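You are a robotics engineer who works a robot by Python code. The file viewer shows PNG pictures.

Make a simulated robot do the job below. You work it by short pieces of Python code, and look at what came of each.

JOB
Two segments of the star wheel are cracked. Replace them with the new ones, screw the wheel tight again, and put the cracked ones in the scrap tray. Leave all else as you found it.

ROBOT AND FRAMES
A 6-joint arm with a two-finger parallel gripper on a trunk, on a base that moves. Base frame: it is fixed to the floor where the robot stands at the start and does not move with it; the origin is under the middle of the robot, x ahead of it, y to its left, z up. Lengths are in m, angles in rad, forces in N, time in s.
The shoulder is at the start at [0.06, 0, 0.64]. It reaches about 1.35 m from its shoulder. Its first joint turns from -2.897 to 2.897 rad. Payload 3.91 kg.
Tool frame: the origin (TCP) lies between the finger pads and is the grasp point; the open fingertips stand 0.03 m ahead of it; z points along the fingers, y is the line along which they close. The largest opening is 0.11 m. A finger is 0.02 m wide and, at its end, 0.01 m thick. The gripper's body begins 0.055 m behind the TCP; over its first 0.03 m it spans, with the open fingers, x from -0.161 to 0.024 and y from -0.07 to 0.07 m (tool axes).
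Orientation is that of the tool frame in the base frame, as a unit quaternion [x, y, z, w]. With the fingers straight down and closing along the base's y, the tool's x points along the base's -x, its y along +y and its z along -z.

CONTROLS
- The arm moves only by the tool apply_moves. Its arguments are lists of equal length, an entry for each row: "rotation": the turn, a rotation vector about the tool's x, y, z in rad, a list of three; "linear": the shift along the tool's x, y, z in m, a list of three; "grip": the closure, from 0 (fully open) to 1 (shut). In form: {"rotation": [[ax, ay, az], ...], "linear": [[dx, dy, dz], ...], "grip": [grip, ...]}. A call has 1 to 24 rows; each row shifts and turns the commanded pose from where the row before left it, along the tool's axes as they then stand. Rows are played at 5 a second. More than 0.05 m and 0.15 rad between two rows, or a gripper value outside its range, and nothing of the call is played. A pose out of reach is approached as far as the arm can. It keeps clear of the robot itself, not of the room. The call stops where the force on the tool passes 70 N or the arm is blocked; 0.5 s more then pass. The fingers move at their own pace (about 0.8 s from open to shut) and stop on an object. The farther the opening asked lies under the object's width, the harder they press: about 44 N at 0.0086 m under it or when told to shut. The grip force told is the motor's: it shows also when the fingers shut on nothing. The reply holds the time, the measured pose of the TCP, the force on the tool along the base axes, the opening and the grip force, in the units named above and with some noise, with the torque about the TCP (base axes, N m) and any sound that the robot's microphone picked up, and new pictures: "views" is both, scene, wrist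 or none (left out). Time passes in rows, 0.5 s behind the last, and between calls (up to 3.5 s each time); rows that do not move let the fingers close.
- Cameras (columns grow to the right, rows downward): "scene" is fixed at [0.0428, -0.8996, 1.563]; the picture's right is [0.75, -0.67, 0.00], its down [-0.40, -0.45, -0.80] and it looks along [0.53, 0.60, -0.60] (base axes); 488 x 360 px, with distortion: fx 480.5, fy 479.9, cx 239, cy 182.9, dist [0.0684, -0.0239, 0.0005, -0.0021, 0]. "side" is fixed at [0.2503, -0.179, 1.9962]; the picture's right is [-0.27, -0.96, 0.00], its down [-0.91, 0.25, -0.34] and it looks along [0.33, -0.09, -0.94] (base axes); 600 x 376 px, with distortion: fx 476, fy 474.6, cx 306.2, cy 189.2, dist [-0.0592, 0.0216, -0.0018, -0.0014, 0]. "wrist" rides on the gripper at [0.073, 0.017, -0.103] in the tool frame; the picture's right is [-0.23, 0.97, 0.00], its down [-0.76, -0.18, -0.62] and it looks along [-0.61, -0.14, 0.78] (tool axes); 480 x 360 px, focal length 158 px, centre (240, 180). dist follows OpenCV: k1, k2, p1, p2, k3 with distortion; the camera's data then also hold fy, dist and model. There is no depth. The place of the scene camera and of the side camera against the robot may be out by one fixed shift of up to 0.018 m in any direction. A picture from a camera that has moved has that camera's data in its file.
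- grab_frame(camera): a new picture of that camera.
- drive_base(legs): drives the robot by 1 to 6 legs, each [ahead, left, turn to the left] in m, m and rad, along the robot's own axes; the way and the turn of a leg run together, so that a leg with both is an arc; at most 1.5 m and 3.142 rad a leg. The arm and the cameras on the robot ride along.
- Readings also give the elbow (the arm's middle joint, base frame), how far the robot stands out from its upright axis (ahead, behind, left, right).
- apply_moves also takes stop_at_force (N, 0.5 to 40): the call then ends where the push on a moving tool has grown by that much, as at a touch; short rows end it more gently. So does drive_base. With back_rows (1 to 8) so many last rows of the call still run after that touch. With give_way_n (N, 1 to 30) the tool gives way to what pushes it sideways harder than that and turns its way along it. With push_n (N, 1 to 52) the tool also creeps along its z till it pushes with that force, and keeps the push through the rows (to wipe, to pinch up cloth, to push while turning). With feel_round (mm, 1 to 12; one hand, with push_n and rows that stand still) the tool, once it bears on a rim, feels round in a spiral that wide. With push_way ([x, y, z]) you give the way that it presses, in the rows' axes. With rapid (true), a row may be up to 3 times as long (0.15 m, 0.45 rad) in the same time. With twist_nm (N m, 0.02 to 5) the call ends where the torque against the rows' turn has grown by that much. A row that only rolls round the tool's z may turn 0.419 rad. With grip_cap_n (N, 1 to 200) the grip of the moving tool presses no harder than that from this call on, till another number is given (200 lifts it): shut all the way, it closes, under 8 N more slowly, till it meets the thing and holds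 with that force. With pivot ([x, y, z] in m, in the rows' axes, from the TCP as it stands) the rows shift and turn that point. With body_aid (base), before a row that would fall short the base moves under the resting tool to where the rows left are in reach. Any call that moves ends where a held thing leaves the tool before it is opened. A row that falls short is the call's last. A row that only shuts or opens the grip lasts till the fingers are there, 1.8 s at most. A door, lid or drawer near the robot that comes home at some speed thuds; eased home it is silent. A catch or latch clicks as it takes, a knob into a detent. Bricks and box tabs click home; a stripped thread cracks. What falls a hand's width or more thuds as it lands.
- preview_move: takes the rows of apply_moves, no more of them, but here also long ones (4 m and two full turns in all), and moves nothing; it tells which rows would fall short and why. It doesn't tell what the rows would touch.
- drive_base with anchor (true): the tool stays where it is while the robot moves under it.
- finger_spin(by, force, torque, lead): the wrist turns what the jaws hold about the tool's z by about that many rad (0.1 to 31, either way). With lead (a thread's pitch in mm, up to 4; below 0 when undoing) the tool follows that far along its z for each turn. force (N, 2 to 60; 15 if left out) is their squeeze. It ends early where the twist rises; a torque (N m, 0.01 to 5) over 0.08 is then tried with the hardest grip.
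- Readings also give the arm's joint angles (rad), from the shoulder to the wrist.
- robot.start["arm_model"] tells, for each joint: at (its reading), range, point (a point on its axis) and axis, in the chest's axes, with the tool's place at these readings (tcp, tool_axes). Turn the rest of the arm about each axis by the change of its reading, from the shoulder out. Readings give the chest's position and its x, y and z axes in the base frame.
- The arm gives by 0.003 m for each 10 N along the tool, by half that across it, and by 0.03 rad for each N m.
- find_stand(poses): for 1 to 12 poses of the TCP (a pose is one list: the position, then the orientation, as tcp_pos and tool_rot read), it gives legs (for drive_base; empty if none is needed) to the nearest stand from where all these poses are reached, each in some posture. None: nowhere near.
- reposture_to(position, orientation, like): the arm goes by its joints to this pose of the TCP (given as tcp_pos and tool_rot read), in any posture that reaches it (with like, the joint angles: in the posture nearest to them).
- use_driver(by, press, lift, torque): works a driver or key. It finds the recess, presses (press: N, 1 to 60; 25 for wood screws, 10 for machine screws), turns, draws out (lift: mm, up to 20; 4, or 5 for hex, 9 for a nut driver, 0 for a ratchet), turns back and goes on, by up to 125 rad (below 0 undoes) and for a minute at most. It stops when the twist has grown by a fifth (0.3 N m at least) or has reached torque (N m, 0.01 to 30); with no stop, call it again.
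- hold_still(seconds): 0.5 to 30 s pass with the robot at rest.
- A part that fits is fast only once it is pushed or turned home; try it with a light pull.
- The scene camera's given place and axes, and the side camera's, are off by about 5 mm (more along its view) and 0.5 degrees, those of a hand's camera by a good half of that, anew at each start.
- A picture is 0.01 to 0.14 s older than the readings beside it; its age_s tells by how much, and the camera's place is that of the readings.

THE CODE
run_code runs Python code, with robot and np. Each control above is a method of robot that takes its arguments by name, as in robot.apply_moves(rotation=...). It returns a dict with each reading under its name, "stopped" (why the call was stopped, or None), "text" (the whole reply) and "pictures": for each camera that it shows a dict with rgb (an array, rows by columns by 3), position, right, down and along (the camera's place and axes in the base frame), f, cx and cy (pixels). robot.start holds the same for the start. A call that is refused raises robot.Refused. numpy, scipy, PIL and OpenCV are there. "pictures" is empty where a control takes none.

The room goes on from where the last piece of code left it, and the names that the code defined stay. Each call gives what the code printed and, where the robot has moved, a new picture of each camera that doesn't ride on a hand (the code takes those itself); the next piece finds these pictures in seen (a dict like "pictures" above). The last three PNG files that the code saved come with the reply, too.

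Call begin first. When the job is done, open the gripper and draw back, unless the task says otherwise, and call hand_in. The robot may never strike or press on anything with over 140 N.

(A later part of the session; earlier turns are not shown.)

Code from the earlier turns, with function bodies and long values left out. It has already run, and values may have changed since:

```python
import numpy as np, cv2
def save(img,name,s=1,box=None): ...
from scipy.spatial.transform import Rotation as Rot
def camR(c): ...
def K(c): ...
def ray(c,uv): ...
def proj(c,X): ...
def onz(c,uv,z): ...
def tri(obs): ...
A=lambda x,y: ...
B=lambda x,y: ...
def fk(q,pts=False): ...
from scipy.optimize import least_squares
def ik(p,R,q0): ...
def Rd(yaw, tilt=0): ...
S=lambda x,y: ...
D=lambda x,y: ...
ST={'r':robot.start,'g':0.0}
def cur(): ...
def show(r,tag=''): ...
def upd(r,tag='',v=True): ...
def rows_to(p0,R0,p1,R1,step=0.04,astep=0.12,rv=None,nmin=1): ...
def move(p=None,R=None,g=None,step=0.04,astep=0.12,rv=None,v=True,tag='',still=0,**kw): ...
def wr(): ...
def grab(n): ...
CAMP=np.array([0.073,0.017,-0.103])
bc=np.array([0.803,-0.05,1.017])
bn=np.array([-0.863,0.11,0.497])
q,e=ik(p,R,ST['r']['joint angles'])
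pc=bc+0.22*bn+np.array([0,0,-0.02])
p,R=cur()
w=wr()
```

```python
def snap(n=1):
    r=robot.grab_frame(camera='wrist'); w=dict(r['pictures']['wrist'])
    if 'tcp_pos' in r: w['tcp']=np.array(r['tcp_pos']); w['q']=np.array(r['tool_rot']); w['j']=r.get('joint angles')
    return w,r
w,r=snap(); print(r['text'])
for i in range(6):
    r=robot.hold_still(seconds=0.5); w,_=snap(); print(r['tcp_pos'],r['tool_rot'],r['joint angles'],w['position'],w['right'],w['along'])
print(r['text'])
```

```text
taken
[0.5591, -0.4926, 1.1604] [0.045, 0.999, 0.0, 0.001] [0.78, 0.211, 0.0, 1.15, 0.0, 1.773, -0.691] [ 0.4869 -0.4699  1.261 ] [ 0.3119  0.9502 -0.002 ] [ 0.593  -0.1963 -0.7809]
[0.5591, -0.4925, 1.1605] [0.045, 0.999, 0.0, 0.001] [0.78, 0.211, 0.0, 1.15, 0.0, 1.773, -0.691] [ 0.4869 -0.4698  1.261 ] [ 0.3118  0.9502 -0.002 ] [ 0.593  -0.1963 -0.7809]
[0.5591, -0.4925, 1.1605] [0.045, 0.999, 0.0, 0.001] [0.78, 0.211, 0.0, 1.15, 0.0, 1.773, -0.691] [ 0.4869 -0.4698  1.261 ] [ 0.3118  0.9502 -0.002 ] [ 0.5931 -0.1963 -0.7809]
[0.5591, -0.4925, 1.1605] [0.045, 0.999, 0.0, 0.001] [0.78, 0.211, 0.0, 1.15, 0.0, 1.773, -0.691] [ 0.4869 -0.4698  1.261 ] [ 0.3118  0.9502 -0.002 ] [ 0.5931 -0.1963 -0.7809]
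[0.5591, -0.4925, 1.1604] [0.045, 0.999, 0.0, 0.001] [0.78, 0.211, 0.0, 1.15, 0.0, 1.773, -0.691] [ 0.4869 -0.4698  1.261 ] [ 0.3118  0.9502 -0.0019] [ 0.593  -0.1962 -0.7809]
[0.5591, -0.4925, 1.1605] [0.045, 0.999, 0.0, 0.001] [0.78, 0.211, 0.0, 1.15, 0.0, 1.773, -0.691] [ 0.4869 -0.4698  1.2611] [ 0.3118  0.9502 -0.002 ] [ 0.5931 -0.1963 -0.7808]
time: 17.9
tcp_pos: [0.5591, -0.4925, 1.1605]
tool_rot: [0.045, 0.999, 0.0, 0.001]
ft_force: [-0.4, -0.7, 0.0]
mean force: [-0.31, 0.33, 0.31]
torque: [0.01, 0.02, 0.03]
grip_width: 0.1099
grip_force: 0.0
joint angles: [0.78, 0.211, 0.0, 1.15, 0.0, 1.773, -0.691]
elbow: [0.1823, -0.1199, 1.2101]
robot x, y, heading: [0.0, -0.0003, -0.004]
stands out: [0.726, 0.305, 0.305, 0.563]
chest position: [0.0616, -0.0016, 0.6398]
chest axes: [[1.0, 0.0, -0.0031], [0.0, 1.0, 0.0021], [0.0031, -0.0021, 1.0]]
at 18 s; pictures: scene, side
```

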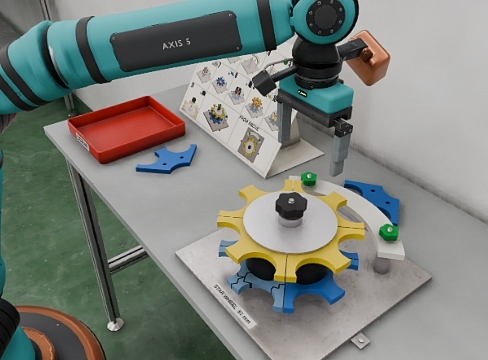

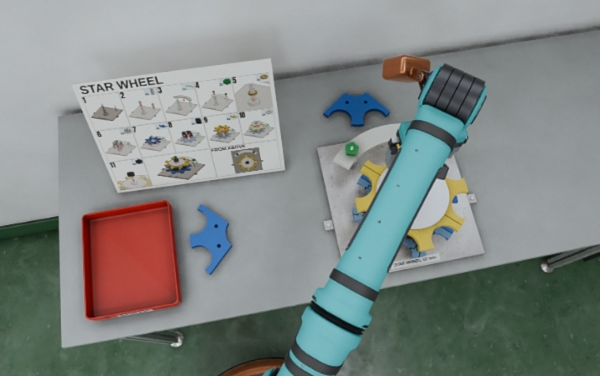

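```python
def snap(n=2,hold=True):
    if hold: upd(robot.hold_still(seconds=0.5),v=False)
    ims=[];ws=[]
    for i in range(n):
        w=robot.grab_frame(camera='wrist')['pictures']['wrist']; ims.append(w['rgb'].astype(np.float32)); ws.append(w)
    w=dict(ws[-1])
    for k in ['position','right','down','along']: w[k]=np.mean([x[k] for x in ws],0)
    w['rgb']=np.clip(np.mean(ims,0)+.5,0,255).astype(np.uint8)
    w['tcp']=np.array(ST['r']['tcp_pos']); w['q']=np.array(ST['r']['tool_rot']); w['j']=ST['r']['joint angles']; w['gw']=ST['r']['grip_width']
    return w
def rvyaw(y0,y1): return np.array([0,0,-np.radians(y1-y0)])
def yawnow():
    R=cur()[1]; return np.degrees(np.arctan2(R[1,0],R[0,0]))
def go(p,yaw=None,tilt=0,**kw):
    # yaw given on the unwrapped scale (about -35..305) so the wrist never crosses its limit
    p0,R0=cur()
    if yaw is None: yaw=ST['yaw']
    R=Rd(yaw,tilt)
    if abs(yaw-ST['yaw'])>150:
        ym=(yaw+ST['yaw'])/2; r=move((p0+np.array(p))/2,Rd(ym,tilt),**{**kw,'v':False})
        if r['stopped']: show(r); return r
    ST['yaw']=yaw
    return move(p,R,**kw)
ST['yaw']=175
C0=np.array([0.519,-0.493])
def ud(a): return np.array([np.cos(np.radians(a)),np.sin(np.radians(a))])
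CV=[]
for yaw,z,off in [(175,1.13,.01),(220,1.2,.0),(265,1.13,.02),(290,1.17,-.02),(130,1.2,0),(85,1.13,.02),(40,1.17,-.02),(-5,1.13,.02),(-5,1.22,0)]:
    go([*(C0-off*ud(yaw)),z],yaw,v=False); CV.append(snap()); print(yaw,ST['r']['tcp_pos'],ST['r']['joint angles'],ST['r']['stopped'])
m=np.vstack([np.hstack([CV[i*3+j]['rgb'][:240] for j in range(3)]) for i in range(3)]); save(m,'a.png')
```

```text
175 [0.5293, -0.4943, 1.1309] [0.812, 0.159, 0.0, 1.276, 0.0, 1.7, -0.723] None
220 [0.5191, -0.4932, 1.2] [0.822, 0.187, 0.0, 1.108, 0.0, 1.845, -1.527] None
265 [0.5192, -0.4719, 1.1306] [0.799, 0.124, 0.0, 1.321, -0.003, 1.698, -2.279] None
290 [0.5269, -0.5123, 1.1689] [0.833, 0.204, 0.0, 1.143, 0.0, 1.794, -2.752] None
130 [0.5194, -0.4936, 1.1988] [0.824, 0.185, 0.0, 1.112, 0.003, 1.843, 0.047] None
85 [0.5175, -0.5128, 1.1299] [0.845, 0.171, 0.0, 1.26, 0.003, 1.705, 0.817] None
40 [0.5323, -0.4795, 1.1704] [0.792, 0.166, 0.0, 1.192, -0.002, 1.78, 1.646] None
-5 [0.5005, -0.4909, 1.1291] [0.841, 0.12, 0.0, 1.325, 0.002, 1.689, 2.393] None
-5 [0.5195, -0.4926, 1.2202] [0.822, 0.202, 0.0, 1.045, 0.0, 1.894, 2.402] None
at 42 s; pictures: scene, side, a.png
```

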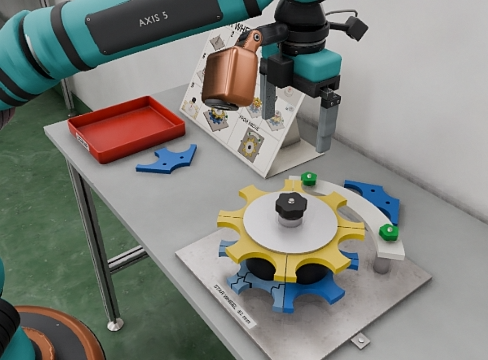

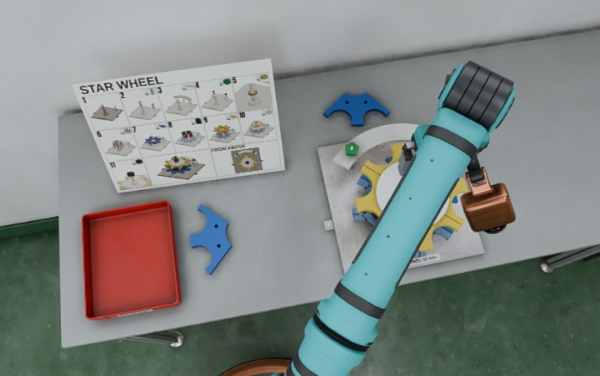

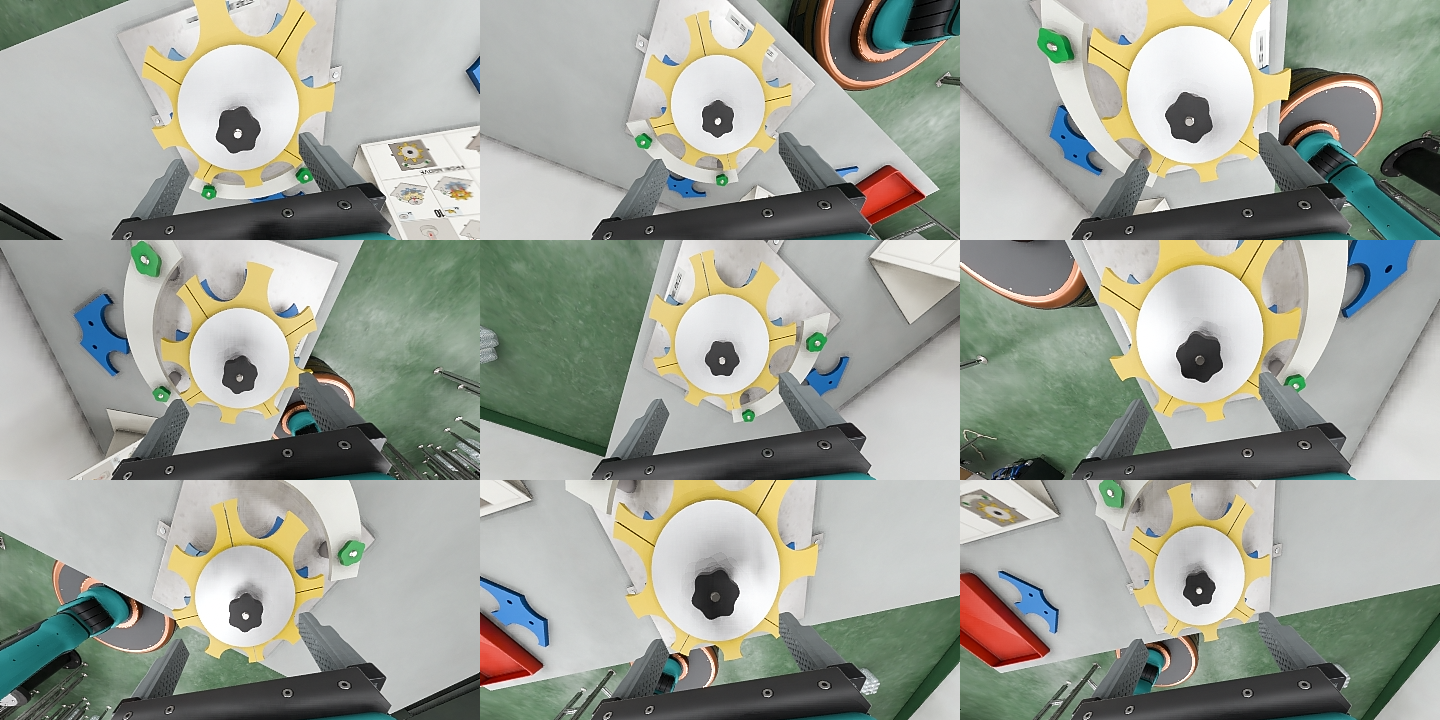

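```python
from scipy.ndimage import map_coordinates, gaussian_filter
def rect(c,ctr,z,half=0.15,res=0.0005):
    # top view: up = +x, left = +y
    n=int(2*half/res); g=(np.arange(n)+.5)*res-half
    X=ctr[0]-g[:,None]+0*g[None,:]; Y=ctr[1]-g[None,:]+0*g[:,None]
    Pw=np.stack([X.ravel(),Y.ravel(),np.full(X.size,z)],1)
    uv=pj(c,Pw).reshape(n,n,2).astype(np.float32)
    return cv2.remap(c['rgb'],uv[...,0],uv[...,1],cv2.INTER_CUBIC)
def pj(c,X):
    Y=(np.atleast_2d(X)-c['position'])@camR(c); z=np.maximum(Y[:,2],1e-4); x=Y[:,0]/z; y=Y[:,1]/z
    if 'dist' in c:
        k1,k2,p1,p2,k3=c['dist']; r2=x*x+y*y; s=1+k1*r2+k2*r2*r2+k3*r2**3
        x,y=x*s+2*p1*x*y+p2*(r2+2*x*x), y*s+p1*(r2+2*y*y)+2*p2*x*y
    return np.stack([c['f']*x+c['cx'],c.get('fy',c['f'])*y+c['cy']],1)
ims=[rect(CV[i],C0,1.015) for i in (0,2,5,7)]
save(np.vstack([np.hstack(ims[:2]),np.hstack(ims[2:])]),'a.png')
for c in CV:
    R=Rot.from_quat(c['q']).as_matrix(); print(R.T@(c['position']-c['tcp']), Rot.from_matrix(R.T@camR(c)).as_rotvec())
```

```text
[ 0.074   0.0184 -0.1014] [-0.477  -0.6045  1.7212]
[ 0.0741  0.0158 -0.1012] [-0.4782 -0.6033  1.7228]
[ 0.0746  0.0156 -0.0999] [-0.4775 -0.6034  1.7241]
[ 0.0738  0.0172 -0.1022] [-0.4813 -0.5999  1.7236]
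[ 0.0732  0.0164 -0.1008] [-0.4819 -0.6005  1.7244]
[ 0.0738  0.0169 -0.1023] [-0.4814 -0.6002  1.7238]
[ 0.075   0.0175 -0.1009] [-0.4797 -0.6008  1.7249]
[ 0.0739  0.0167 -0.1023] [-0.4773 -0.6016  1.7246]
[ 0.0737  0.0168 -0.1025] [-0.4789 -0.6004  1.7255]
at 42 s; pictures: a.png
```

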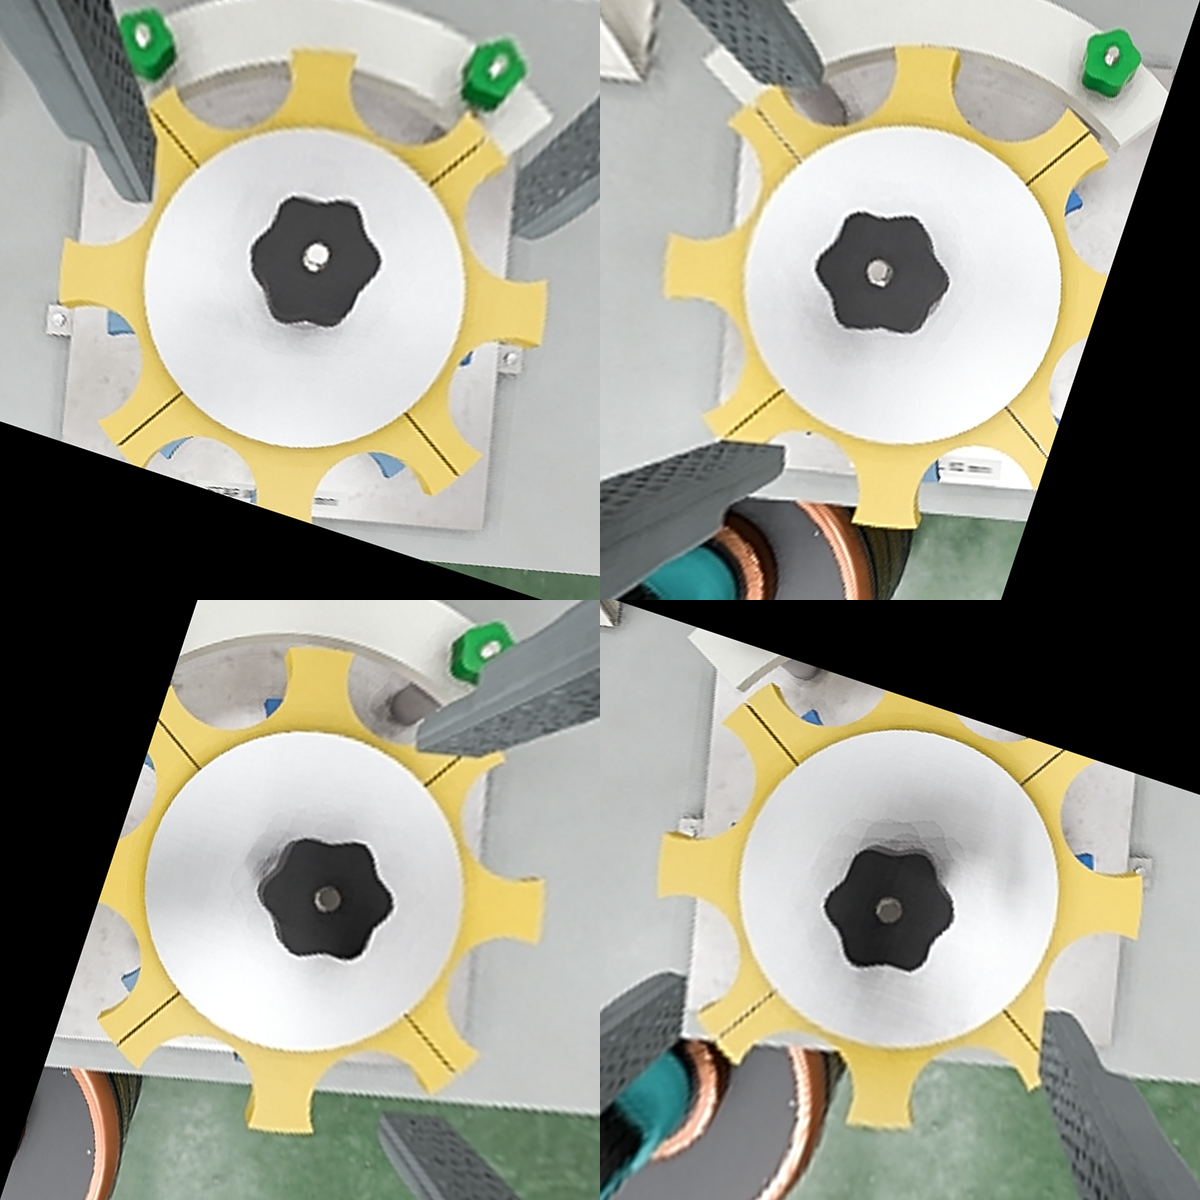

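```python
Tn_R=Rot.from_rotvec([-0.4794,-0.6017,1.7239]).as_matrix(); Tn_p=np.array([0.074,0.0168,-0.1016])
def toolpose(c,mode='cam'):
    if mode=='cam':
        Rc=camR(c); U,_,Vt=np.linalg.svd(Rc); Rc=U@Vt
        R=Rc@Tn_R.T; return c['position']-R@Tn_p,R
    return c['tcp'],Rot.from_quat(c['q']).as_matrix()
def calcam(c,d,mode='cam'):
    p,R=toolpose(c,mode); Rc=R@Rot.from_rotvec(d[3:6]).as_matrix()@Tn_R
    o=dict(c); o.update(position=p+R@(Tn_p+d[:3]),right=Rc[:,0],down=Rc[:,1],along=Rc[:,2],f=158.5*(1+d[6]),cx=239.5,cy=179.5); return o
def chan(c,kind):
    a=c['rgb'].astype(np.float32)
    if kind=='y': return (a[...,0]+a[...,1])/2-a[...,2]
    if kind=='b': return a[...,2]-a[...,0]
    if kind=='k': return 255-a.mean(2)
    if kind=='w': return a.mean(2)
def find_edges(img,uv,nrm,rng=3.,sign=-1,thr=12):
    # search along nrm (image, outward from the object) for the steepest fall (sign=-1)
    t=np.arange(-rng-1,rng+1.01,0.25)
    pts=uv[:,None,:]+t[None,:,None]*nrm[:,None,:]
    v=map_coordinates(img,[pts[...,1],pts[...,0]],order=1,mode='nearest')
    g=sign*(v[:,4:]-v[:,:-4]); tt=t[2:-2]
    k=g.argmax(1); gm=g.max(1); wgt=np.clip(g-0.5*gm[:,None],0,None)*(np.abs(tt[None]-tt[k][:,None])<1.6)
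    s=(wgt*tt).sum(1)/np.maximum(wgt.sum(1),1e-6)
    H,W=img.shape
    ok=(gm>thr)&(np.abs(s)<rng)&(uv[:,0]>4)&(uv[:,0]<W-5)&(uv[:,1]>4)&(uv[:,1]<H-5)
    return uv+s[:,None]*nrm,ok
def wheel_pts(m):
    cx,cy,zc,Rc,wx,wy,zy,th,Ro,Rp,rp=m
    Pn=[];N=[];kind=[]
    a=np.radians(np.arange(0,360,3.)); n=np.stack([np.cos(a),np.sin(a),0*a],1)
    Pn.append(np.array([cx,cy,zc])+Rc*n);N.append(n);kind+= [0]*len(a)
    for k in range(8):
        a=th+k*np.pi/4+np.radians([-5,-3.5,-2,2,3.5,5]); n=np.stack([np.cos(a),np.sin(a),0*a],1)
        Pn.append(np.array([wx,wy,zy])+Ro*n);N.append(n);kind+=[1]*6
        b=th+k*np.pi/4+np.pi/8; pc=np.array([wx+Rp*np.cos(b),wy+Rp*np.sin(b),zy])
        a=b+np.pi+np.radians(np.arange(-75,76,7.5)); n=np.stack([np.cos(a),np.sin(a),0*a],1)
        Pn.append(pc+rp*n);N.append(-n);kind+=[1]*len(a)
    return np.vstack(Pn),np.vstack(N),np.array(kind)
gm=np.zeros((360,480),np.uint8)
cv2.fillPoly(gm,[np.array([[0,360],[100,230],[140,185],[178,152],[195,165],[178,215],[315,195],[293,130],[312,125],[395,195],[480,300],[480,360]])],1)
def unmasked(uv):
    u=np.clip(np.round(uv).astype(int),0,[479,359]); return gm[u[:,1],u[:,0]]==0
def fitwheel(views,mode,m0,d0,rngs=(5,3,2,1.5),fixf=False):
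    m=np.array(m0,float);d=np.array(d0,float)
    for rng in rngs:
        obs=[]
        for c in views:
            cc=calcam(c,d,mode);Pw,N,kd=wheel_pts(m);uv=pj(cc,Pw)
            T=np.cross([0,0,1.],N); t2=pj(cc,Pw+1e-4*T)-uv; n2=np.stack([t2[:,1],-t2[:,0]],1); n2/=np.linalg.norm(n2,axis=1)[:,None]
            n2*=np.sign(((pj(cc,Pw+1e-4*N)-uv)*n2).sum(1))[:,None]
            n2[kd==0]*=-1
            e,ok=find_edges(chan(c,'y'),uv,n2,rng)
            ok&=(((cc['position']-Pw)*N).sum(1)<0)&unmasked(uv)
            obs.append((e,n2,ok))
        def f(x,split=False):
            Pw=wheel_pts(x[:11])[0]; dd=x[11:].copy()
            rs=[((pj(calcam(c,dd,mode),Pw[ok])-e[ok])*n2[ok]).sum(1) for c,(e,n2,ok) in zip(views,obs)]
            return rs if split else np.concatenate(rs+[dd[:3]/0.003*.3,dd[3:6]/0.005*.3,[dd[6]/(1e-5 if fixf else 0.005)*.3]])
        s=least_squares(f,np.r_[m,d],loss='soft_l1',f_scale=0.3,x_scale=1e-3); m=s.x[:11];d=s.x[11:]
    print(mode,'med',np.round([np.median(np.abs(r)) for r in f(s.x,True)],2),'\n m',m,np.degrees(m[7]),'\n d',d)
    return m,d
m0=[.525,-.494,1.018,.078,.525,-.494,1.015,np.radians(-4.5),.121,.118,.031]
allv=CV
for mode in ('tcp','cam'):
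    for ff in (False,True): m,d=fitwheel(allv,mode,m0,np.zeros(7),fixf=ff)
```

```text
tcp med [0.21 0.23 0.33 0.26 0.19 0.12 0.31 0.26 0.34] 
 m [ 0.5242 -0.494   1.0897  0.0803  0.5242 -0.494   1.0841 -0.0681  0.1249  0.1198  0.0316] -3.9034871998429477 
 d [ 0.003   0.0003 -0.0767  0.001  -0.0001 -0.0189  0.0093]
tcp med [0.23 0.24 0.32 0.21 0.15 0.14 0.36 0.29 0.38] 
 m [ 0.5243 -0.494   1.0881  0.0808  0.5242 -0.494   1.0825 -0.07    0.1257  0.1208  0.032 ] -4.012411951183268 
 d [ 0.003   0.0005 -0.075   0.0017 -0.0029 -0.0171  0.    ]
cam med [0.33 0.31 0.26 0.38 0.26 0.21 0.25 0.16 0.16] 
 m [ 0.5247 -0.4944  1.0387  0.0806  0.5247 -0.4944  1.0329 -0.1048  0.1255  0.1204  0.0318] -6.006549901234313 
 d [ 0.0012  0.0004 -0.0262 -0.0074  0.002   0.0167  0.0022]
cam med [0.33 0.32 0.27 0.39 0.26 0.21 0.25 0.16 0.16] 
 m [ 0.5247 -0.4944  1.0384  0.0807  0.5247 -0.4944  1.0326 -0.105   0.1256  0.1206  0.0318] -6.017566334914789 
 d [ 0.0012  0.0005 -0.0257 -0.0071  0.0014  0.0168  0.    ]
at 42 s; pictures: none, as the robot has not moved
```

```python
TV=[]
def look(yaw,tilt,dist,tgt,back=0.03):
    R=Rd(yaw,tilt); p=np.array(tgt)-R[:,2]*dist-R[:,0]*back
    return p,R
tg=[.524,-.494,1.017]
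for yaw,tilt in [(-5,30),(40,25),(130,-25),(175,-30),(220,-25),(265,30),(265,-25)]:
    p,R=look(yaw,tilt,0.14,tg); q,e=ik(p,R,ST['r']['joint angles'])
    low=[(p+R@np.array(t)).round(3) for t in [(0,0,.03),(-.161,0,-.055),(.085,0.017,-.09)]]
    print(yaw,tilt,p,q,round(e,4),low)
```

```text
-5 30 [ 0.4284 -0.4856  1.1232] [ 1.062  -0.0759  0.      1.6104  0.4414  1.3189  2.1181] 0.0 [array([ 0.443, -0.487,  1.097]), array([ 0.262, -0.471,  1.09 ]), array([ 0.455, -0.505,  1.244])]
40 25 [ 0.4578 -0.5495  1.1312] [1.0703 0.1783 0.     1.2904 0.4343 1.7464 1.4343] 0.0 [array([ 0.468, -0.541,  1.104]), array([ 0.328, -0.658,  1.113]), array([ 0.499, -0.537,  1.249])]
130 -25 [ 0.5034 -0.4695  1.1566] [ 0.8058 -0.0422  0.      1.4993 -0.0299  1.249   0.0701] 0.0 [array([ 0.512, -0.479,  1.129]), array([ 0.582, -0.563,  1.274]), array([ 0.443, -0.37 ,  1.202])]
175 -30 [ 0.4801 -0.4902  1.1532] [ 0.9875 -0.0161  0.      1.4932  0.414   1.3403 -0.9293] 0.0 [array([ 0.495, -0.491,  1.127]), array([ 0.592, -0.5  ,  1.281]), array([ 0.363, -0.463,  1.189])]
220 -25 [ 0.4995 -0.5146  1.1566] [0.9919 0.1726 0.     1.2505 0.4409 1.7548 4.6671] 0.0 [array([ 0.509, -0.506,  1.129]), array([ 0.593, -0.436,  1.274]), array([ 0.4  , -0.575,  1.202])]
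265 30 [ 0.5324 -0.3984  1.1232] [ 0.5528 -0.0439  0.      1.5776 -0.4728  1.3772  4.2849] 0.0 [array([ 0.531, -0.413,  1.097]), array([ 0.547, -0.232,  1.09 ]), array([ 0.513, -0.425,  1.244])]
265 -25 [ 0.5212 -0.5259  1.1566] [0.9335 0.3301 0.     1.036  0.3279 2.0874 3.9842] 0.0 [array([ 0.522, -0.513,  1.129]), array([ 0.532, -0.404,  1.274]), array([ 0.494, -0.639,  1.202])]
at 42 s; pictures: none, as the robot has not moved
```

```python
for yaw,tilt in [(-5,30),(40,25),(85,30),(130,-25),(175,-30),(220,-25),(265,30)]:
    p,R=look(yaw,tilt,0.145,tg); r=go(p,yaw,tilt,v=False); TV.append(snap()); print(yaw,tilt,ST['r']['tcp_pos'],ST['r']['joint angles'],r['stopped'])
    if r['stopped']: break
m=np.vstack([np.hstack([(TV+[TV[-1]]*3)[i*3+j]['rgb'][:240] for j in range(3)]) for i in range(3)]); save(m,'a.png')
go([0.45,-0.2,1.2],220,v=False); go([0.55,-0.16,1.05],175)
FV=[]
for g in (0,.25,.5,.75,1):
    move(g=g,v=False,still=4); FV.append(snap()); print(FV[-1]['gw'])
move(g=0,v=False,still=4)
save(np.vstack([np.hstack([FV[i*2+j]['rgb'][110:230,120:370] for j in range(2)]) for i in range(2)]),'b.png',3)
```

```text
-5 30 [0.4259, -0.4841, 1.1277] [1.066, -0.086, 0.0, 1.607, 0.442, 1.325, 2.119] None
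40 25 [0.4557, -0.5522, 1.1364] [1.075, 0.176, 0.0, 1.279, 0.436, 1.759, 1.435] None
85 30 [0.4945, -0.5798, 1.1279] [1.033, 0.342, 0.0, 1.073, 0.419, 2.012, 1.026] None
130 -25 [0.5011, -0.468, 1.1597] [0.803, -0.052, 0.0, 1.497, -0.033, 1.255, 0.068] None
175 -30 [0.4777, -0.4884, 1.1606] [0.99, -0.026, 0.0, 1.489, 0.415, 1.347, -0.923] None
220 -25 [0.4982, -0.5155, 1.16] [0.997, 0.168, 0.0, 1.244, 0.447, 1.766, -1.621] None
265 30 [0.5335, -0.3963, 1.1266] [0.546, -0.047, 0.0, 1.569, -0.478, 1.393, -1.995] None
 t 65.4 p [0.5493, -0.1605, 1.0516] yaw 175.3 z [-0.    -0.002 -1.   ] F [-0.5, -0.8, 0.0] T [0.0, 0.01, -0.01] w 0.1099 gf 0.1 stop None ["joints allow a turn about the tool's z of: [3.142, -2.618]"]
0.1099
0.083
0.055
0.0279
0.0001
at 76 s; pictures: scene, side, a.png, b.png
```

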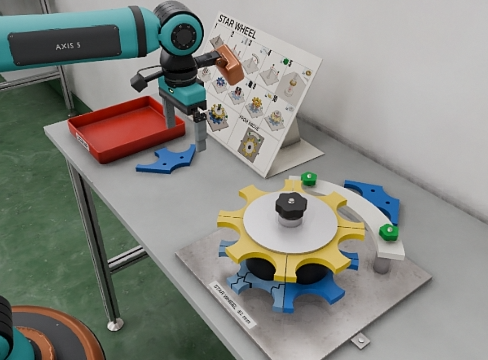

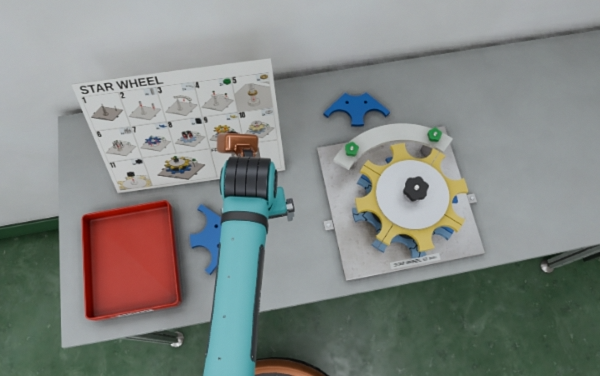

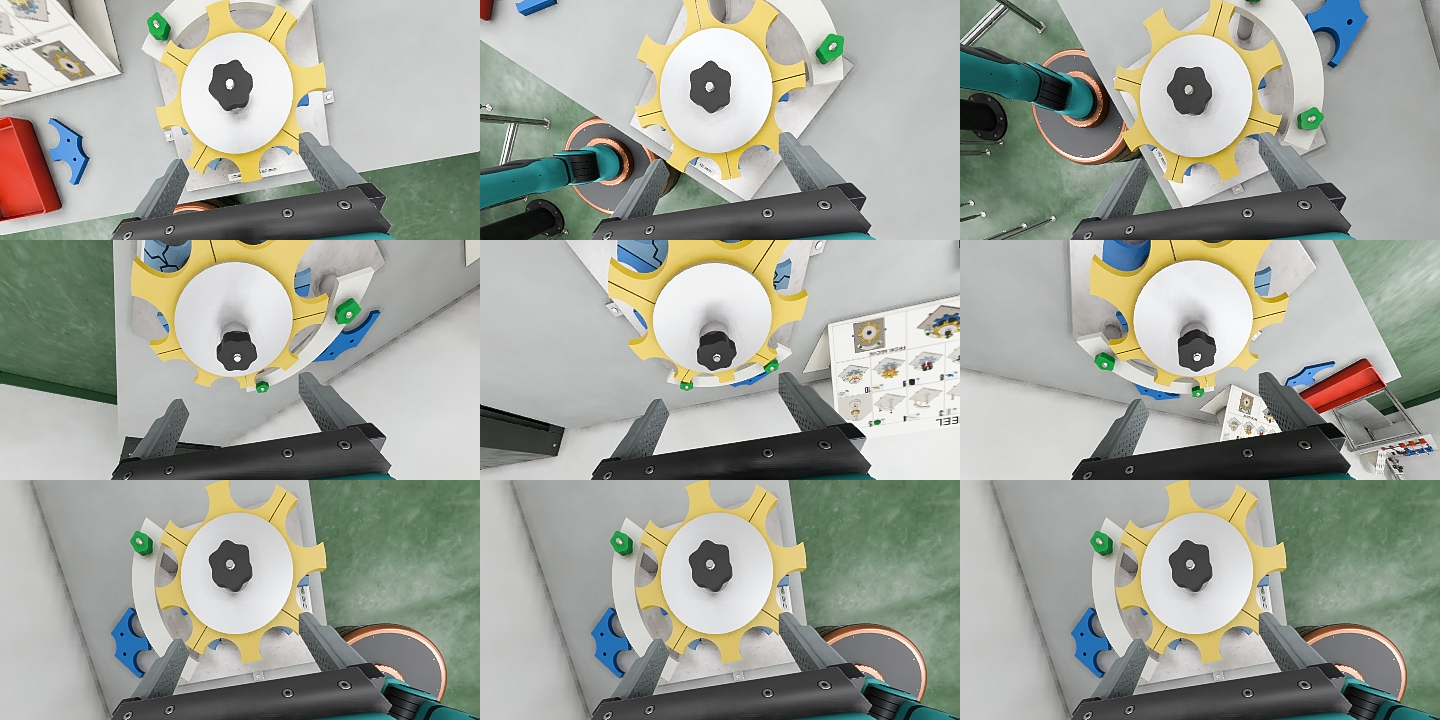

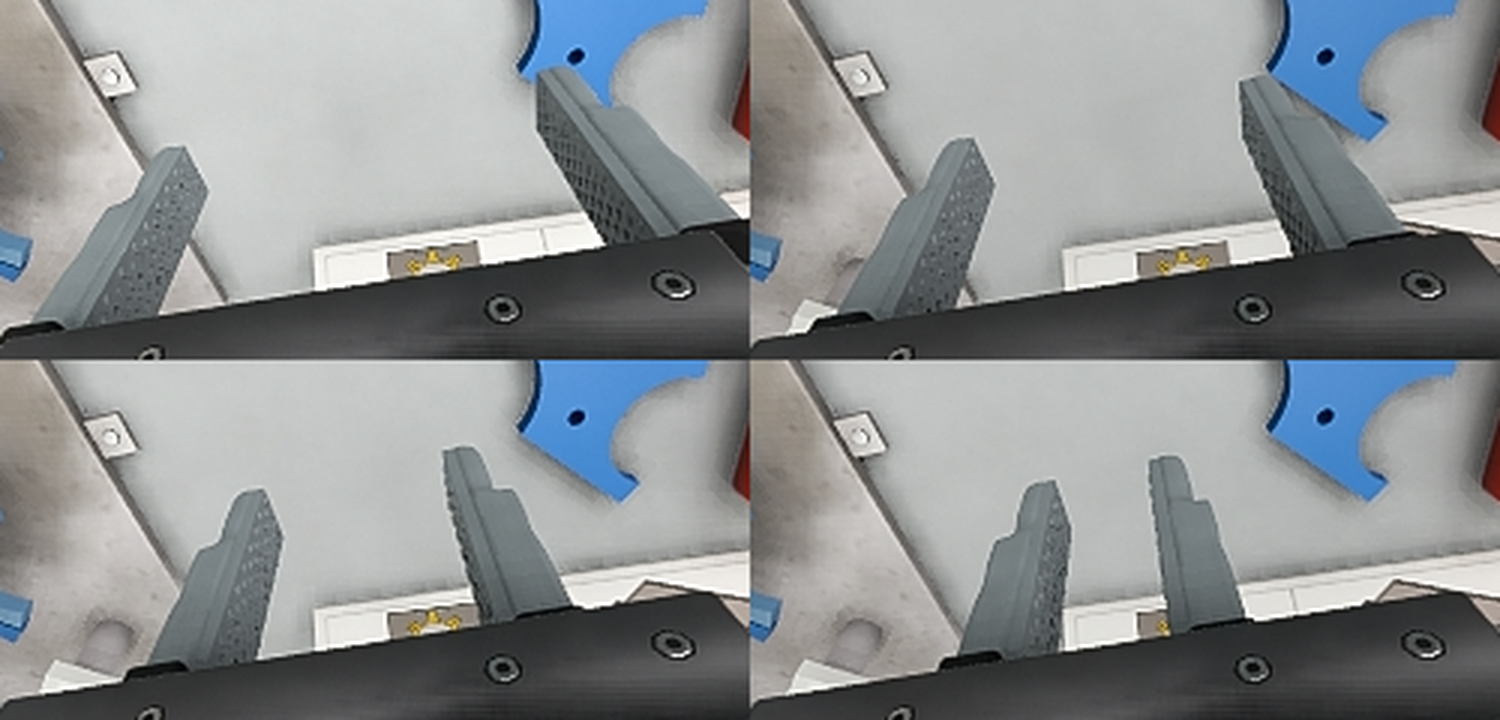

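```python
allv=CV+TV
for c in TV:
    R=Rot.from_quat(c['q']).as_matrix(); print(R.T@(c['position']-c['tcp']), Rot.from_matrix(R.T@camR(c)).as_rotvec())
m0=[.5245,-.494,1.018,.0805,.5245,-.494,1.013,np.radians(-5),.125,.120,.0318]
res={}
for mode in ('tcp','cam'):
    for ff in (False,True): res[mode,ff]=fitwheel(allv,mode,m0,np.zeros(7),fixf=ff)
# finger corners
def toolcam(d):
    Rc=Rot.from_rotvec(d[3:6]).as_matrix()@Tn_R
    return dict(position=Tn_p+d[:3],right=Rc[:,0],down=Rc[:,1],along=Rc[:,2],f=158.5*(1+d[6]),cx=239.5,cy=179.5)
F=lambda x,y:(120+((x%750)+.5)/3-.5,110+((y%360)+.5)/3-.5)
fo=[((.01,-.055,.03),F(185,146)),((-.01,-.055,.03),F(209,189)),((.01,.055,.03),F(537,70)),((-.01,.055,.03),F(536,127)),((.01,-.0415,.03),F(973,138)),((-.01,-.0415,.03),F(995,183)),((.01,.0415,.03),F(1239,79)),((.01,-.0275,.03),F(264,488)),((-.01,-.0275,.03),F(283,537)),((.01,.0275,.03),F(443,449)),((.01,-.014,.03),F(1056,479)),((.01,.014,.03),F(1148,459))]
for k in res:
    print(k,np.round([pj(toolcam(res[k][1]),np.array(X))[0]-uv for X,uv in fo],1).tolist())
```

```text
[ 0.0728  0.0183 -0.1032] [-0.4786 -0.5999  1.7249]
[ 0.0738  0.0168 -0.1011] [-0.4783 -0.6045  1.7236]
[ 0.0739  0.0172 -0.1029] [-0.4809 -0.6025  1.7255]
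[ 0.0727  0.0185 -0.1027] [-0.4763 -0.6052  1.722 ]
[ 0.0746  0.0169 -0.1014] [-0.4798 -0.6021  1.7226]
[ 0.0728  0.0152 -0.1023] [-0.4805 -0.6026  1.7236]
[ 0.0733  0.0171 -0.1017] [-0.4787 -0.6036  1.7246]
tcp med [0.3  0.24 0.45 0.16 0.14 0.11 0.44 0.32 0.35 0.25 0.13 0.29 0.48 0.34 0.15 0.27] 
 m [ 0.5242 -0.4941  1.017   0.0799  0.5241 -0.494   1.0115 -0.0809  0.1242  0.1192  0.0314] -4.635618194809782 
 d [ 0.0018  0.0001 -0.0029 -0.0026  0.0009 -0.0064  0.0072]
tcp med [0.35 0.25 0.45 0.17 0.14 0.13 0.44 0.3  0.34 0.26 0.13 0.26 0.5  0.29 0.18 0.26] 
 m [ 0.5242 -0.4941  1.0171  0.08    0.5241 -0.494   1.0116 -0.0805  0.1245  0.1195  0.0316] -4.6107211486989215 
 d [ 0.0017  0.     -0.0022 -0.0021 -0.0013 -0.007   0.    ]
cam med [0.22 0.41 0.34 0.42 0.23 0.21 0.19 0.29 0.26 0.46 0.63 0.12 0.17 0.42 0.5  0.43] 
 m [ 0.5246 -0.4943  1.0163  0.0809  0.5246 -0.4943  1.0108 -0.0954  0.1258  0.121   0.032 ] -5.465808419014673 
 d [ 0.0012  0.0005 -0.0037 -0.0038  0.0013  0.0075 -0.0024]
cam med [0.23 0.41 0.34 0.42 0.24 0.2  0.18 0.28 0.28 0.47 0.63 0.12 0.18 0.41 0.49 0.43] 
 m [ 0.5246 -0.4944  1.0163  0.0809  0.5246 -0.4943  1.0107 -0.0954  0.1258  0.1209  0.032 ] -5.465577752355171 
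 d [ 0.0013  0.0006 -0.004  -0.0039  0.002   0.0075 -0.    ]
('tcp', False) [[0.4, -0.3], [0.8, 1.5], [-0.8, 0.8], [-0.5, 1.5], [0.8, -0.3], [1.0, 1.2], [-0.4, 1.1], [1.0, 0.1], [1.3, 0.7], [-0.7, 1.0], [0.7, 0.3], [-0.5, 0.8]]
('tcp', True) [[0.5, -0.3], [1.0, 1.5], [-0.9, 1.0], [-0.7, 1.5], [0.9, -0.3], [1.1, 1.1], [-0.5, 1.2], [1.0, 0.1], [1.3, 0.7], [-0.8, 1.1], [0.7, 0.3], [-0.6, 0.8]]
('cam', False) [[1.6, -0.1], [2.1, 1.4], [-1.3, -0.3], [-0.7, 0.2], [1.8, -0.3], [2.1, 1.0], [-0.7, 0.1], [1.7, 0.0], [2.1, 0.4], [-0.9, 0.3], [1.1, 0.0], [-0.5, 0.2]]
('cam', True) [[1.6, -0.1], [2.1, 1.4], [-1.3, -0.3], [-0.7, 0.2], [1.7, -0.3], [2.1, 1.0], [-0.7, 0.1], [1.7, -0.0], [2.1, 0.3], [-0.9, 0.2], [1.1, -0.0], [-0.5, 0.2]]
at 76 s; pictures: none, as the robot has not moved
```

```python
_tp=toolpose
def toolpose(c,mode='cam'):
    if isinstance(mode,str): return _tp(c,mode)
    p1,R1=_tp(c,'tcp');p2,R2=_tp(c,'cam'); a,b=mode
    return p1+a*(p2-p1), R1@Rot.from_rotvec(b*Rot.from_matrix(R1.T@R2).as_rotvec()).as_matrix()
for mode in [(.5,.5),(0,1),(1,0),(.3,.3),(.5,0),(.5,1)]:
    res[mode]=fitwheel(allv,mode,m0,np.zeros(7),fixf=True,rngs=(4,2,1.5))
for c in allv:
    p1,R1=_tp(c,'tcp');p2,R2=_tp(c,'cam'); print(np.round((p2-p1)*1000,1),np.round(Rot.from_matrix(R2@R1.T).as_rotvec()*1000,1),c['j'])
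```

```text
(0.5, 0.5) med [0.17 0.23 0.12 0.19 0.19 0.14 0.28 0.27 0.32 0.11 0.33 0.19 0.31 0.29 0.23 0.31] 
 m [ 0.5244 -0.4942  1.0167  0.0804  0.5243 -0.4942  1.0112 -0.0887  0.125   0.12    0.0318] -5.083290344260562 
 d [ 0.0015  0.0003 -0.0028 -0.0029  0.0002  0.0011  0.    ]
(0, 1) med [0.5  0.18 0.42 0.19 0.22 0.19 0.47 0.34 0.34 0.3  0.24 0.34 0.74 0.29 0.22 0.2 ] 
 m [ 0.5243 -0.4942  1.0171  0.0802  0.5242 -0.4941  1.0116 -0.0847  0.1246  0.1197  0.0316] -4.852005772329683 
 d [ 0.0017  0.0006 -0.0025 -0.001  -0.0011 -0.0028  0.    ]
(1, 0) med [0.47 0.34 0.37 0.26 0.22 0.15 0.15 0.24 0.32 0.5  0.41 0.12 0.26 0.36 0.58 0.41] 
 m [ 0.5245 -0.4942  1.0165  0.0809  0.5245 -0.4942  1.0109 -0.0887  0.1258  0.1208  0.032 ] -5.080887761010274 
 d [ 0.0016 -0.     -0.0042 -0.0044  0.0014  0.001  -0.    ]
(0.3, 0.3) med [0.23 0.2  0.2  0.16 0.17 0.13 0.33 0.29 0.34 0.1  0.24 0.23 0.4  0.25 0.14 0.29] 
 m [ 0.5243 -0.4942  1.0169  0.0802  0.5242 -0.4941  1.0114 -0.0857  0.1247  0.1198  0.0317] -4.911573750336609 
 d [ 0.0015  0.0002 -0.0024 -0.0025 -0.0005 -0.0018  0.    ]
(0.5, 0) med [0.24 0.21 0.11 0.17 0.18 0.11 0.28 0.24 0.33 0.1  0.27 0.16 0.25 0.29 0.25 0.33] 
 m [ 0.5243 -0.4942  1.0168  0.0804  0.5243 -0.4941  1.0112 -0.0864  0.125   0.1201  0.0318] -4.949527863217408 
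 d [ 0.0015  0.     -0.003  -0.0035  0.0002 -0.0013  0.    ]
(0.5, 1) med [0.2  0.22 0.12 0.24 0.22 0.19 0.28 0.29 0.33 0.14 0.43 0.22 0.39 0.31 0.24 0.32] 
 m [ 0.5244 -0.4943  1.0166  0.0804  0.5244 -0.4943  1.0111 -0.0902  0.125   0.12    0.0318] -5.170218110261355 
 d [ 0.0014  0.0007 -0.0027 -0.0021  0.0004  0.0027  0.    ]
[ 0.2  1.3 -0.1] [-3.8  0.3  1.3] [0.812, 0.159, 0.0, 1.276, 0.0, 1.7, -0.723]
[ 0.7 -0.9 -0.4] [-1.4 -1.4  0.4] [0.822, 0.187, 0.0, 1.108, 0.0, 1.845, -1.527]
[ 1.4 -0.8 -1.7] [-0.5 -1.9 -1. ] [0.799, 0.124, 0.0, 1.321, -0.003, 1.698, -2.279]
[-0.8 -0.1  0.6] [-0.4  2.   1.1] [0.833, 0.204, 0.0, 1.143, 0.0, 1.794, -2.752]
[ 0.5 -0.8 -0.8] [ 0.7 -2.3  0.2] [0.824, 0.185, 0.0, 1.112, 0.003, 1.843, 0.047]
[ 0.4 -0.3  0.7] [-0.7 -1.9  0.8] [0.845, 0.171, 0.0, 1.26, 0.003, 1.705, 0.817]
[ 1.3  0.1 -0.8] [-0.5 -0.9 -0.6] [0.792, 0.166, 0.0, 1.192, -0.002, 1.78, 1.646]
[0.1 0.2 0.6] [ 0.7 -1.6 -0.8] [0.841, 0.12, 0.0, 1.325, 0.002, 1.689, 2.393]
[-0.2 -0.1  0.8] [-1.2 -1.  -1.1] [0.822, 0.202, 0.0, 1.045, 0.0, 1.894, 2.402]
[-1.7 -1.4  0.7] [-0.8 -1.5 -0.9] [1.066, -0.086, 0.0, 1.607, 0.442, 1.325, 2.119]
[-0.3  0.2 -0.5] [1.3 2.2 0.3] [1.075, 0.176, 0.0, 1.279, 0.436, 1.759, 1.435]
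[ 0.1 -0.9  1.1] [-1.3  0.5 -1.8] [1.033, 0.342, 0.0, 1.073, 0.419, 2.012, 1.026]
[1.3 0.3 1.6] [-2.6  3.2 -1.6] [0.803, -0.052, 0.0, 1.497, -0.033, 1.255, 0.068]
[-0.4  0.2 -0.4] [-1.  -0.4  0.7] [0.99, -0.026, 0.0, 1.489, 0.415, 1.347, -0.923]
[ 1.7 -0.6  1.3] [ 0.8 -1.   0.1] [0.997, 0.168, 0.0, 1.244, 0.447, 1.766, -1.621]
[ 0.   0.7 -0.2] [ 0.4 -1.8 -0.6] [0.546, -0.047, 0.0, 1.569, -0.478, 1.393, -1.995]
at 76 s; pictures: none, as the robot has not moved
```

```python
MODE=(.5,.4)
WM,DC=fitwheel(allv,MODE,m0,np.zeros(7),fixf=True,rngs=(4,2,1.5))
def cc(c): return calcam(c,DC,MODE)
C0=WM[:2].copy()
ims=[rect(cc(c),C0,z,half=0.05,res=0.00033) for z in (1.05,1.055,1.06) for c in (CV[0],CV[2],CV[5],CV[7])]
save(np.vstack([np.hstack(ims[i*4:i*4+4]) for i in range(3)]),'a.png')
save(np.hstack([TV[3]['rgb'][60:160,190:290],TV[4]['rgb'][60:160,190:290],TV[5]['rgb'][60:160,190:290]])[::-1,::-1],'b.png',5)
```

```text
(0.5, 0.4) med [0.18 0.22 0.12 0.18 0.18 0.13 0.28 0.27 0.32 0.1  0.32 0.18 0.31 0.28 0.23 0.31] 
 m [ 0.5244 -0.4942  1.0167  0.0804  0.5243 -0.4942  1.0112 -0.0883  0.125   0.12    0.0318] -5.059973684467342 
 d [ 0.0015  0.0003 -0.0028 -0.003   0.0002  0.0007  0.    ]
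at 76 s; pictures: a.png, b.png
```

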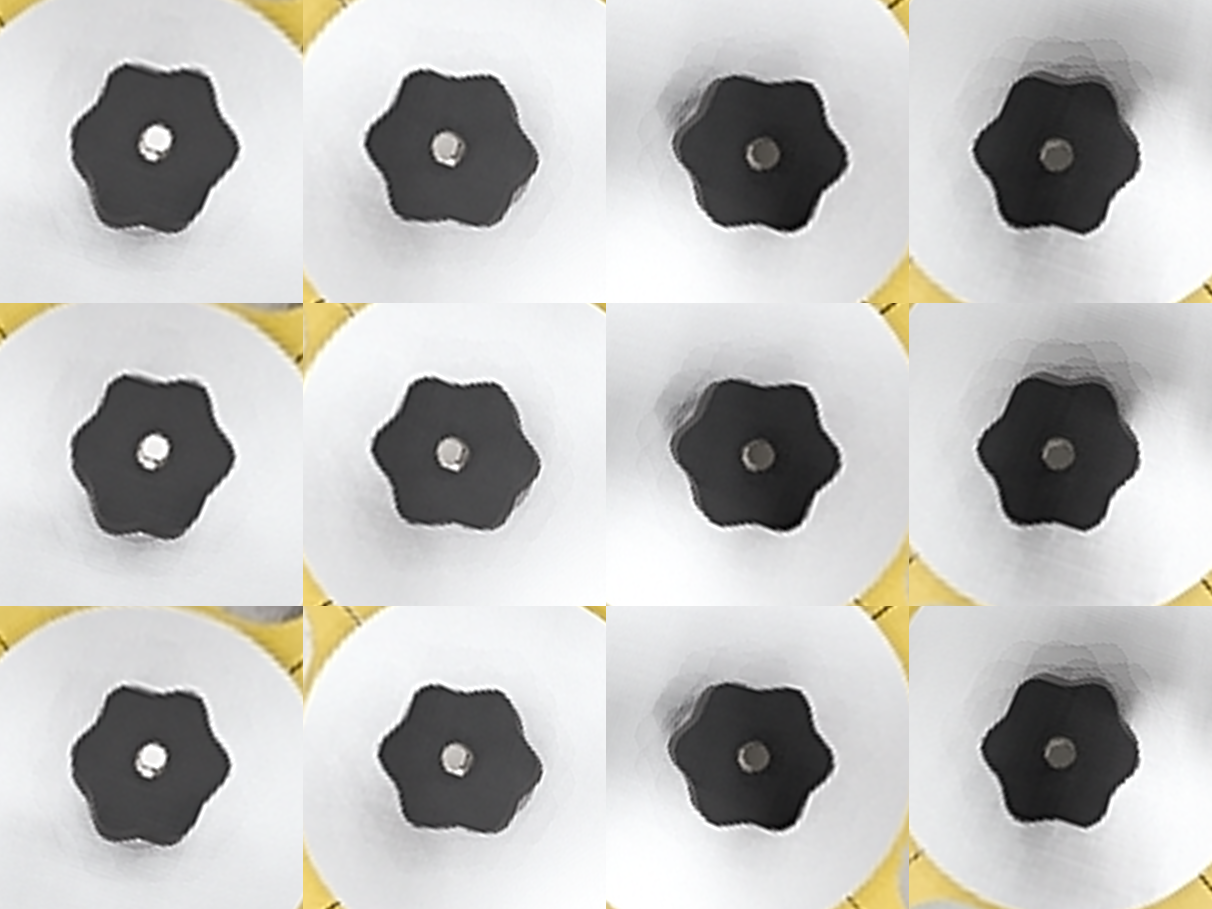

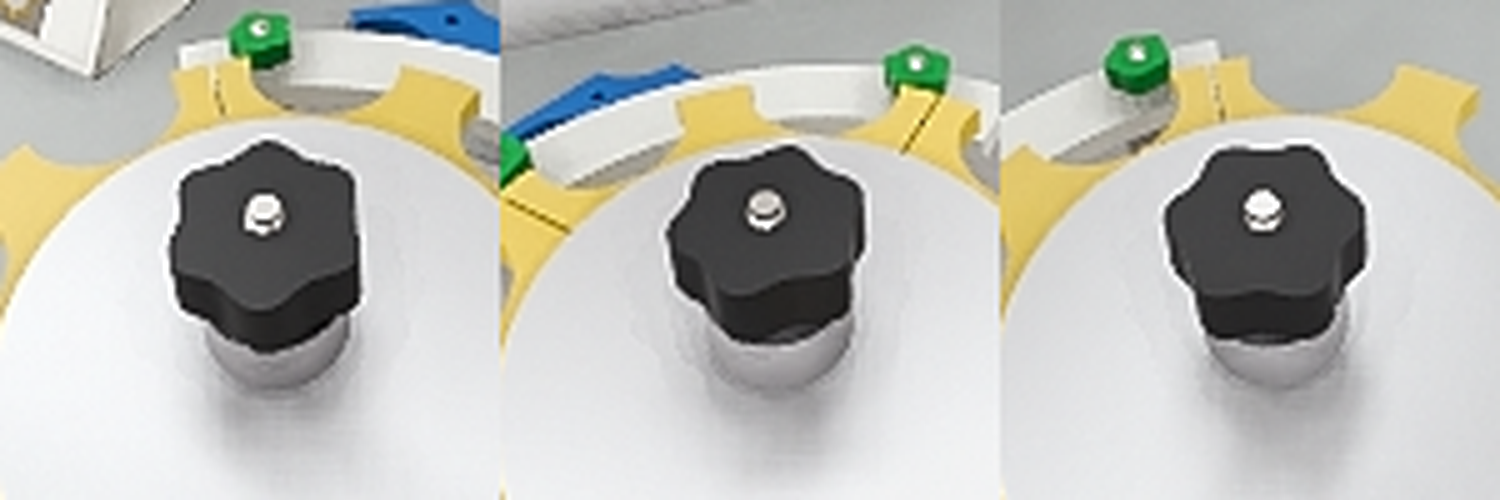

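```python
def pose_pts(o,x,z):
    # o: Nx2 outline; x=[px,py,pz(top),yaw,rx,ry]; z offset below the top
    R=Rot.from_rotvec([x[4],x[5],0]).as_matrix()@Rot.from_rotvec([0,0,x[3]]).as_matrix()
    return np.c_[o,np.full(len(o),z)]@R.T+x[:3],R
def normals(o):
    t=np.roll(o,-1,0)-np.roll(o,1,0); n=np.stack([t[:,1],-t[:,0]],1); return n/np.linalg.norm(n,axis=1)[:,None]
def silmask(c,o,x,h,S=4):
    H,W=c['rgb'].shape[:2]; M=np.zeros((H*S,W*S),np.uint8)
    a=(pj(c,pose_pts(o,x,0)[0])+.5)*S-.5; b=(pj(c,pose_pts(o,x,-h)[0])+.5)*S-.5
    a=np.clip(np.round(a),-1e4,1e4).astype(np.int32);b=np.clip(np.round(b),-1e4,1e4).astype(np.int32)
    cv2.fillPoly(M,[a],1);cv2.fillPoly(M,[b],1)
    for i in range(len(a)): cv2.fillConvexPoly(M,np.array([a[i],a[i-1],b[i-1],b[i]]),1)
    return M
def fitprism(views,ofn,x0,free,kind,rngs=(4,2,1.5),thr=12,maskfn=None,toponly=False,v=True,sel=None):
    # x=[px,py,ztop,yaw,rx,ry,h,shape...]
    x=np.array(x0,float); free=list(free)
    imgs=[chan(c,kind) for c in views]
    for rng in rngs:
        o=ofn(x[7:]); n=normals(o); obs=[]
        smooth=(np.abs((np.roll(n,1,0)*np.roll(n,-1,0)).sum(1))>0.85)
        for c,img in zip(views,imgs):
            Pt,R=pose_pts(o,x,0); N=np.c_[n,0*n[:,0]]@R.T
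            face=((c['position']-Pt)*N).sum(1)>0
            Pw=Pt-face[:,None]*x[6]*R[:,2]; uv=pj(c,Pw)
            T=np.cross(R[:,2],N); t2=pj(c,Pw+1e-4*T)-uv; n2=np.stack([t2[:,1],-t2[:,0]],1); n2/=np.linalg.norm(n2,axis=1)[:,None]
            n2*=np.sign(((pj(c,Pw+1e-4*N)-uv)*n2).sum(1))[:,None]
            e,ok=find_edges(img,uv,n2,rng,thr=thr)
            M=silmask(c,o,x,x[6])
            for dd in (0.8,2):
                u=np.clip(np.round((uv+dd*n2+.5)*4-.5).astype(int),0,[M.shape[1]-1,M.shape[0]-1]); ok&=M[u[:,1],u[:,0]]==0
            ok&=smooth
            if toponly: ok&=~face
            if sel is not None: ok&=sel(o)
            if maskfn is not None: ok&=maskfn(c,uv)
            elif 'dist' not in c: ok&=fingerfree(c,uv)
            obs.append((e,n2,ok,face))
        def f(y,split=False):
            xx=x.copy();xx[free]=y; Pt,R=pose_pts(ofn(xx[7:]),xx,0)
            rs=[((pj(c,(Pt-face[:,None]*xx[6]*R[:,2])[ok])-e[ok])*n2[ok]).sum(1) for c,(e,n2,ok,face) in zip(views,obs)]
            return rs if split else np.concatenate(rs)
        s=least_squares(f,x[free],loss='soft_l1',f_scale=0.3,x_scale=1e-3); x[free]=s.x
    rs=f(s.x,True)
    if v: print('fit',x,'yaw %.2f'%np.degrees(x[3]),'n',[len(r) for r in rs],'med',[round(float(np.median(np.abs(r))),2) if len(r) else None for r in rs])
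    return x
TC=toolcam(DC)
def handmask(gw):
    M=np.zeros((360,480),np.uint8)
    cv2.fillPoly(M,[np.array([[0,360],[100,240],[115,216],[365,183],[395,195],[480,300],[480,360]])],1)
    for s in (-1,1):
        for (z0,z1,t) in ((.03,.008,.0105),(.008,-.05,.017)):
            B=np.array([[x,s*(gw/2+y),z] for x in (-.0105,.0105) for y in (0,t) for z in (z0,z1)])
            cv2.fillConvexPoly(M,cv2.convexHull(np.round(pj(TC,B)).astype(np.int32)),1)
    return cv2.dilate(M,np.ones((5,5),np.uint8))
def fingerfree(c,uv):
    M=handmask(c.get('gw',.11)); u=np.clip(np.round(uv).astype(int),0,[479,359]); return M[u[:,1],u[:,0]]==0
def overlay(c,curves,box=None,s=4,cols=[(255,0,0),(0,255,0),(255,0,255),(0,255,255)]):
    img=c['rgb']
    if box is None:
        uv=np.vstack([pj(c,k) for k in curves]); box=(max(0,int(uv[:,0].min()-12)),max(0,int(uv[:,1].min()-12)),min(img.shape[1],int(uv[:,0].max()+12)),min(img.shape[0],int(uv[:,1].max()+12)))
    im=cv2.resize(np.ascontiguousarray(img[box[1]:box[3],box[0]:box[2]]),None,fx=s,fy=s,interpolation=cv2.INTER_CUBIC)
    for i,k in enumerate(curves):
        uv=((pj(c,k)-box[:2])+.5)*s-.5
        for u in uv:
            if abs(u).max()<1e4: cv2.circle(im,(int(round(u[0])),int(round(u[1]))),1,cols[i%len(cols)],-1)
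    return im
def tile(ims,n=2):
    H=max(i.shape[0] for i in ims);W=max(i.shape[1] for i in ims); rows=(len(ims)+n-1)//n
    o=np.zeros((H*rows,W*n,3),np.uint8)
    for k,i in enumerate(ims): o[k//n*H:k//n*H+i.shape[0],k%n*W:k%n*W+i.shape[1]]=i
    return o
def circ(c,r,z,n=48):
    a=np.linspace(0,2*np.pi,n,endpoint=False); return np.stack([c[0]+r*np.cos(a),c[1]+r*np.sin(a),np.full(n,z)],1)
def knob_o(s):
    a=np.radians(np.arange(0,360,3.)); r=s[0]+s[1]*np.cos(6*a); return np.stack([r*np.cos(a),r*np.sin(a)],1)
KX=fitprism([cc(c) for c in allv],knob_o,[*C0,1.057,np.radians(27),0,0,.018,.0245,.002],[0,1,2,3,6,7,8],'k',thr=25)
def kcurves(x): return [pose_pts(knob_o(x[7:]),x,0)[0][::2],pose_pts(knob_o(x[7:]),x,-x[6])[0][::2],circ(C0,.02,WM[2]),circ(C0,.005,1.062,16)]
save(tile([overlay(cc(c),kcurves(KX),s=7) for c in (TV[3],TV[4],TV[5],CV[2])]),'a.png')
```

```text
fit [ 0.5243 -0.4942  1.057   0.4341  0.      0.      0.0168  0.0245  0.002 ] yaw 24.87 n [118, 120, 118, 118, 120, 119, 118, 110, 120, 118, 118, 116, 112, 113, 110, 117] med [0.21, 0.33, 0.13, 0.13, 0.15, 0.13, 0.25, 0.55, 0.51, 0.18, 0.52, 0.12, 0.45, 0.15, 0.44, 0.29]
at 76 s; pictures: a.png
```

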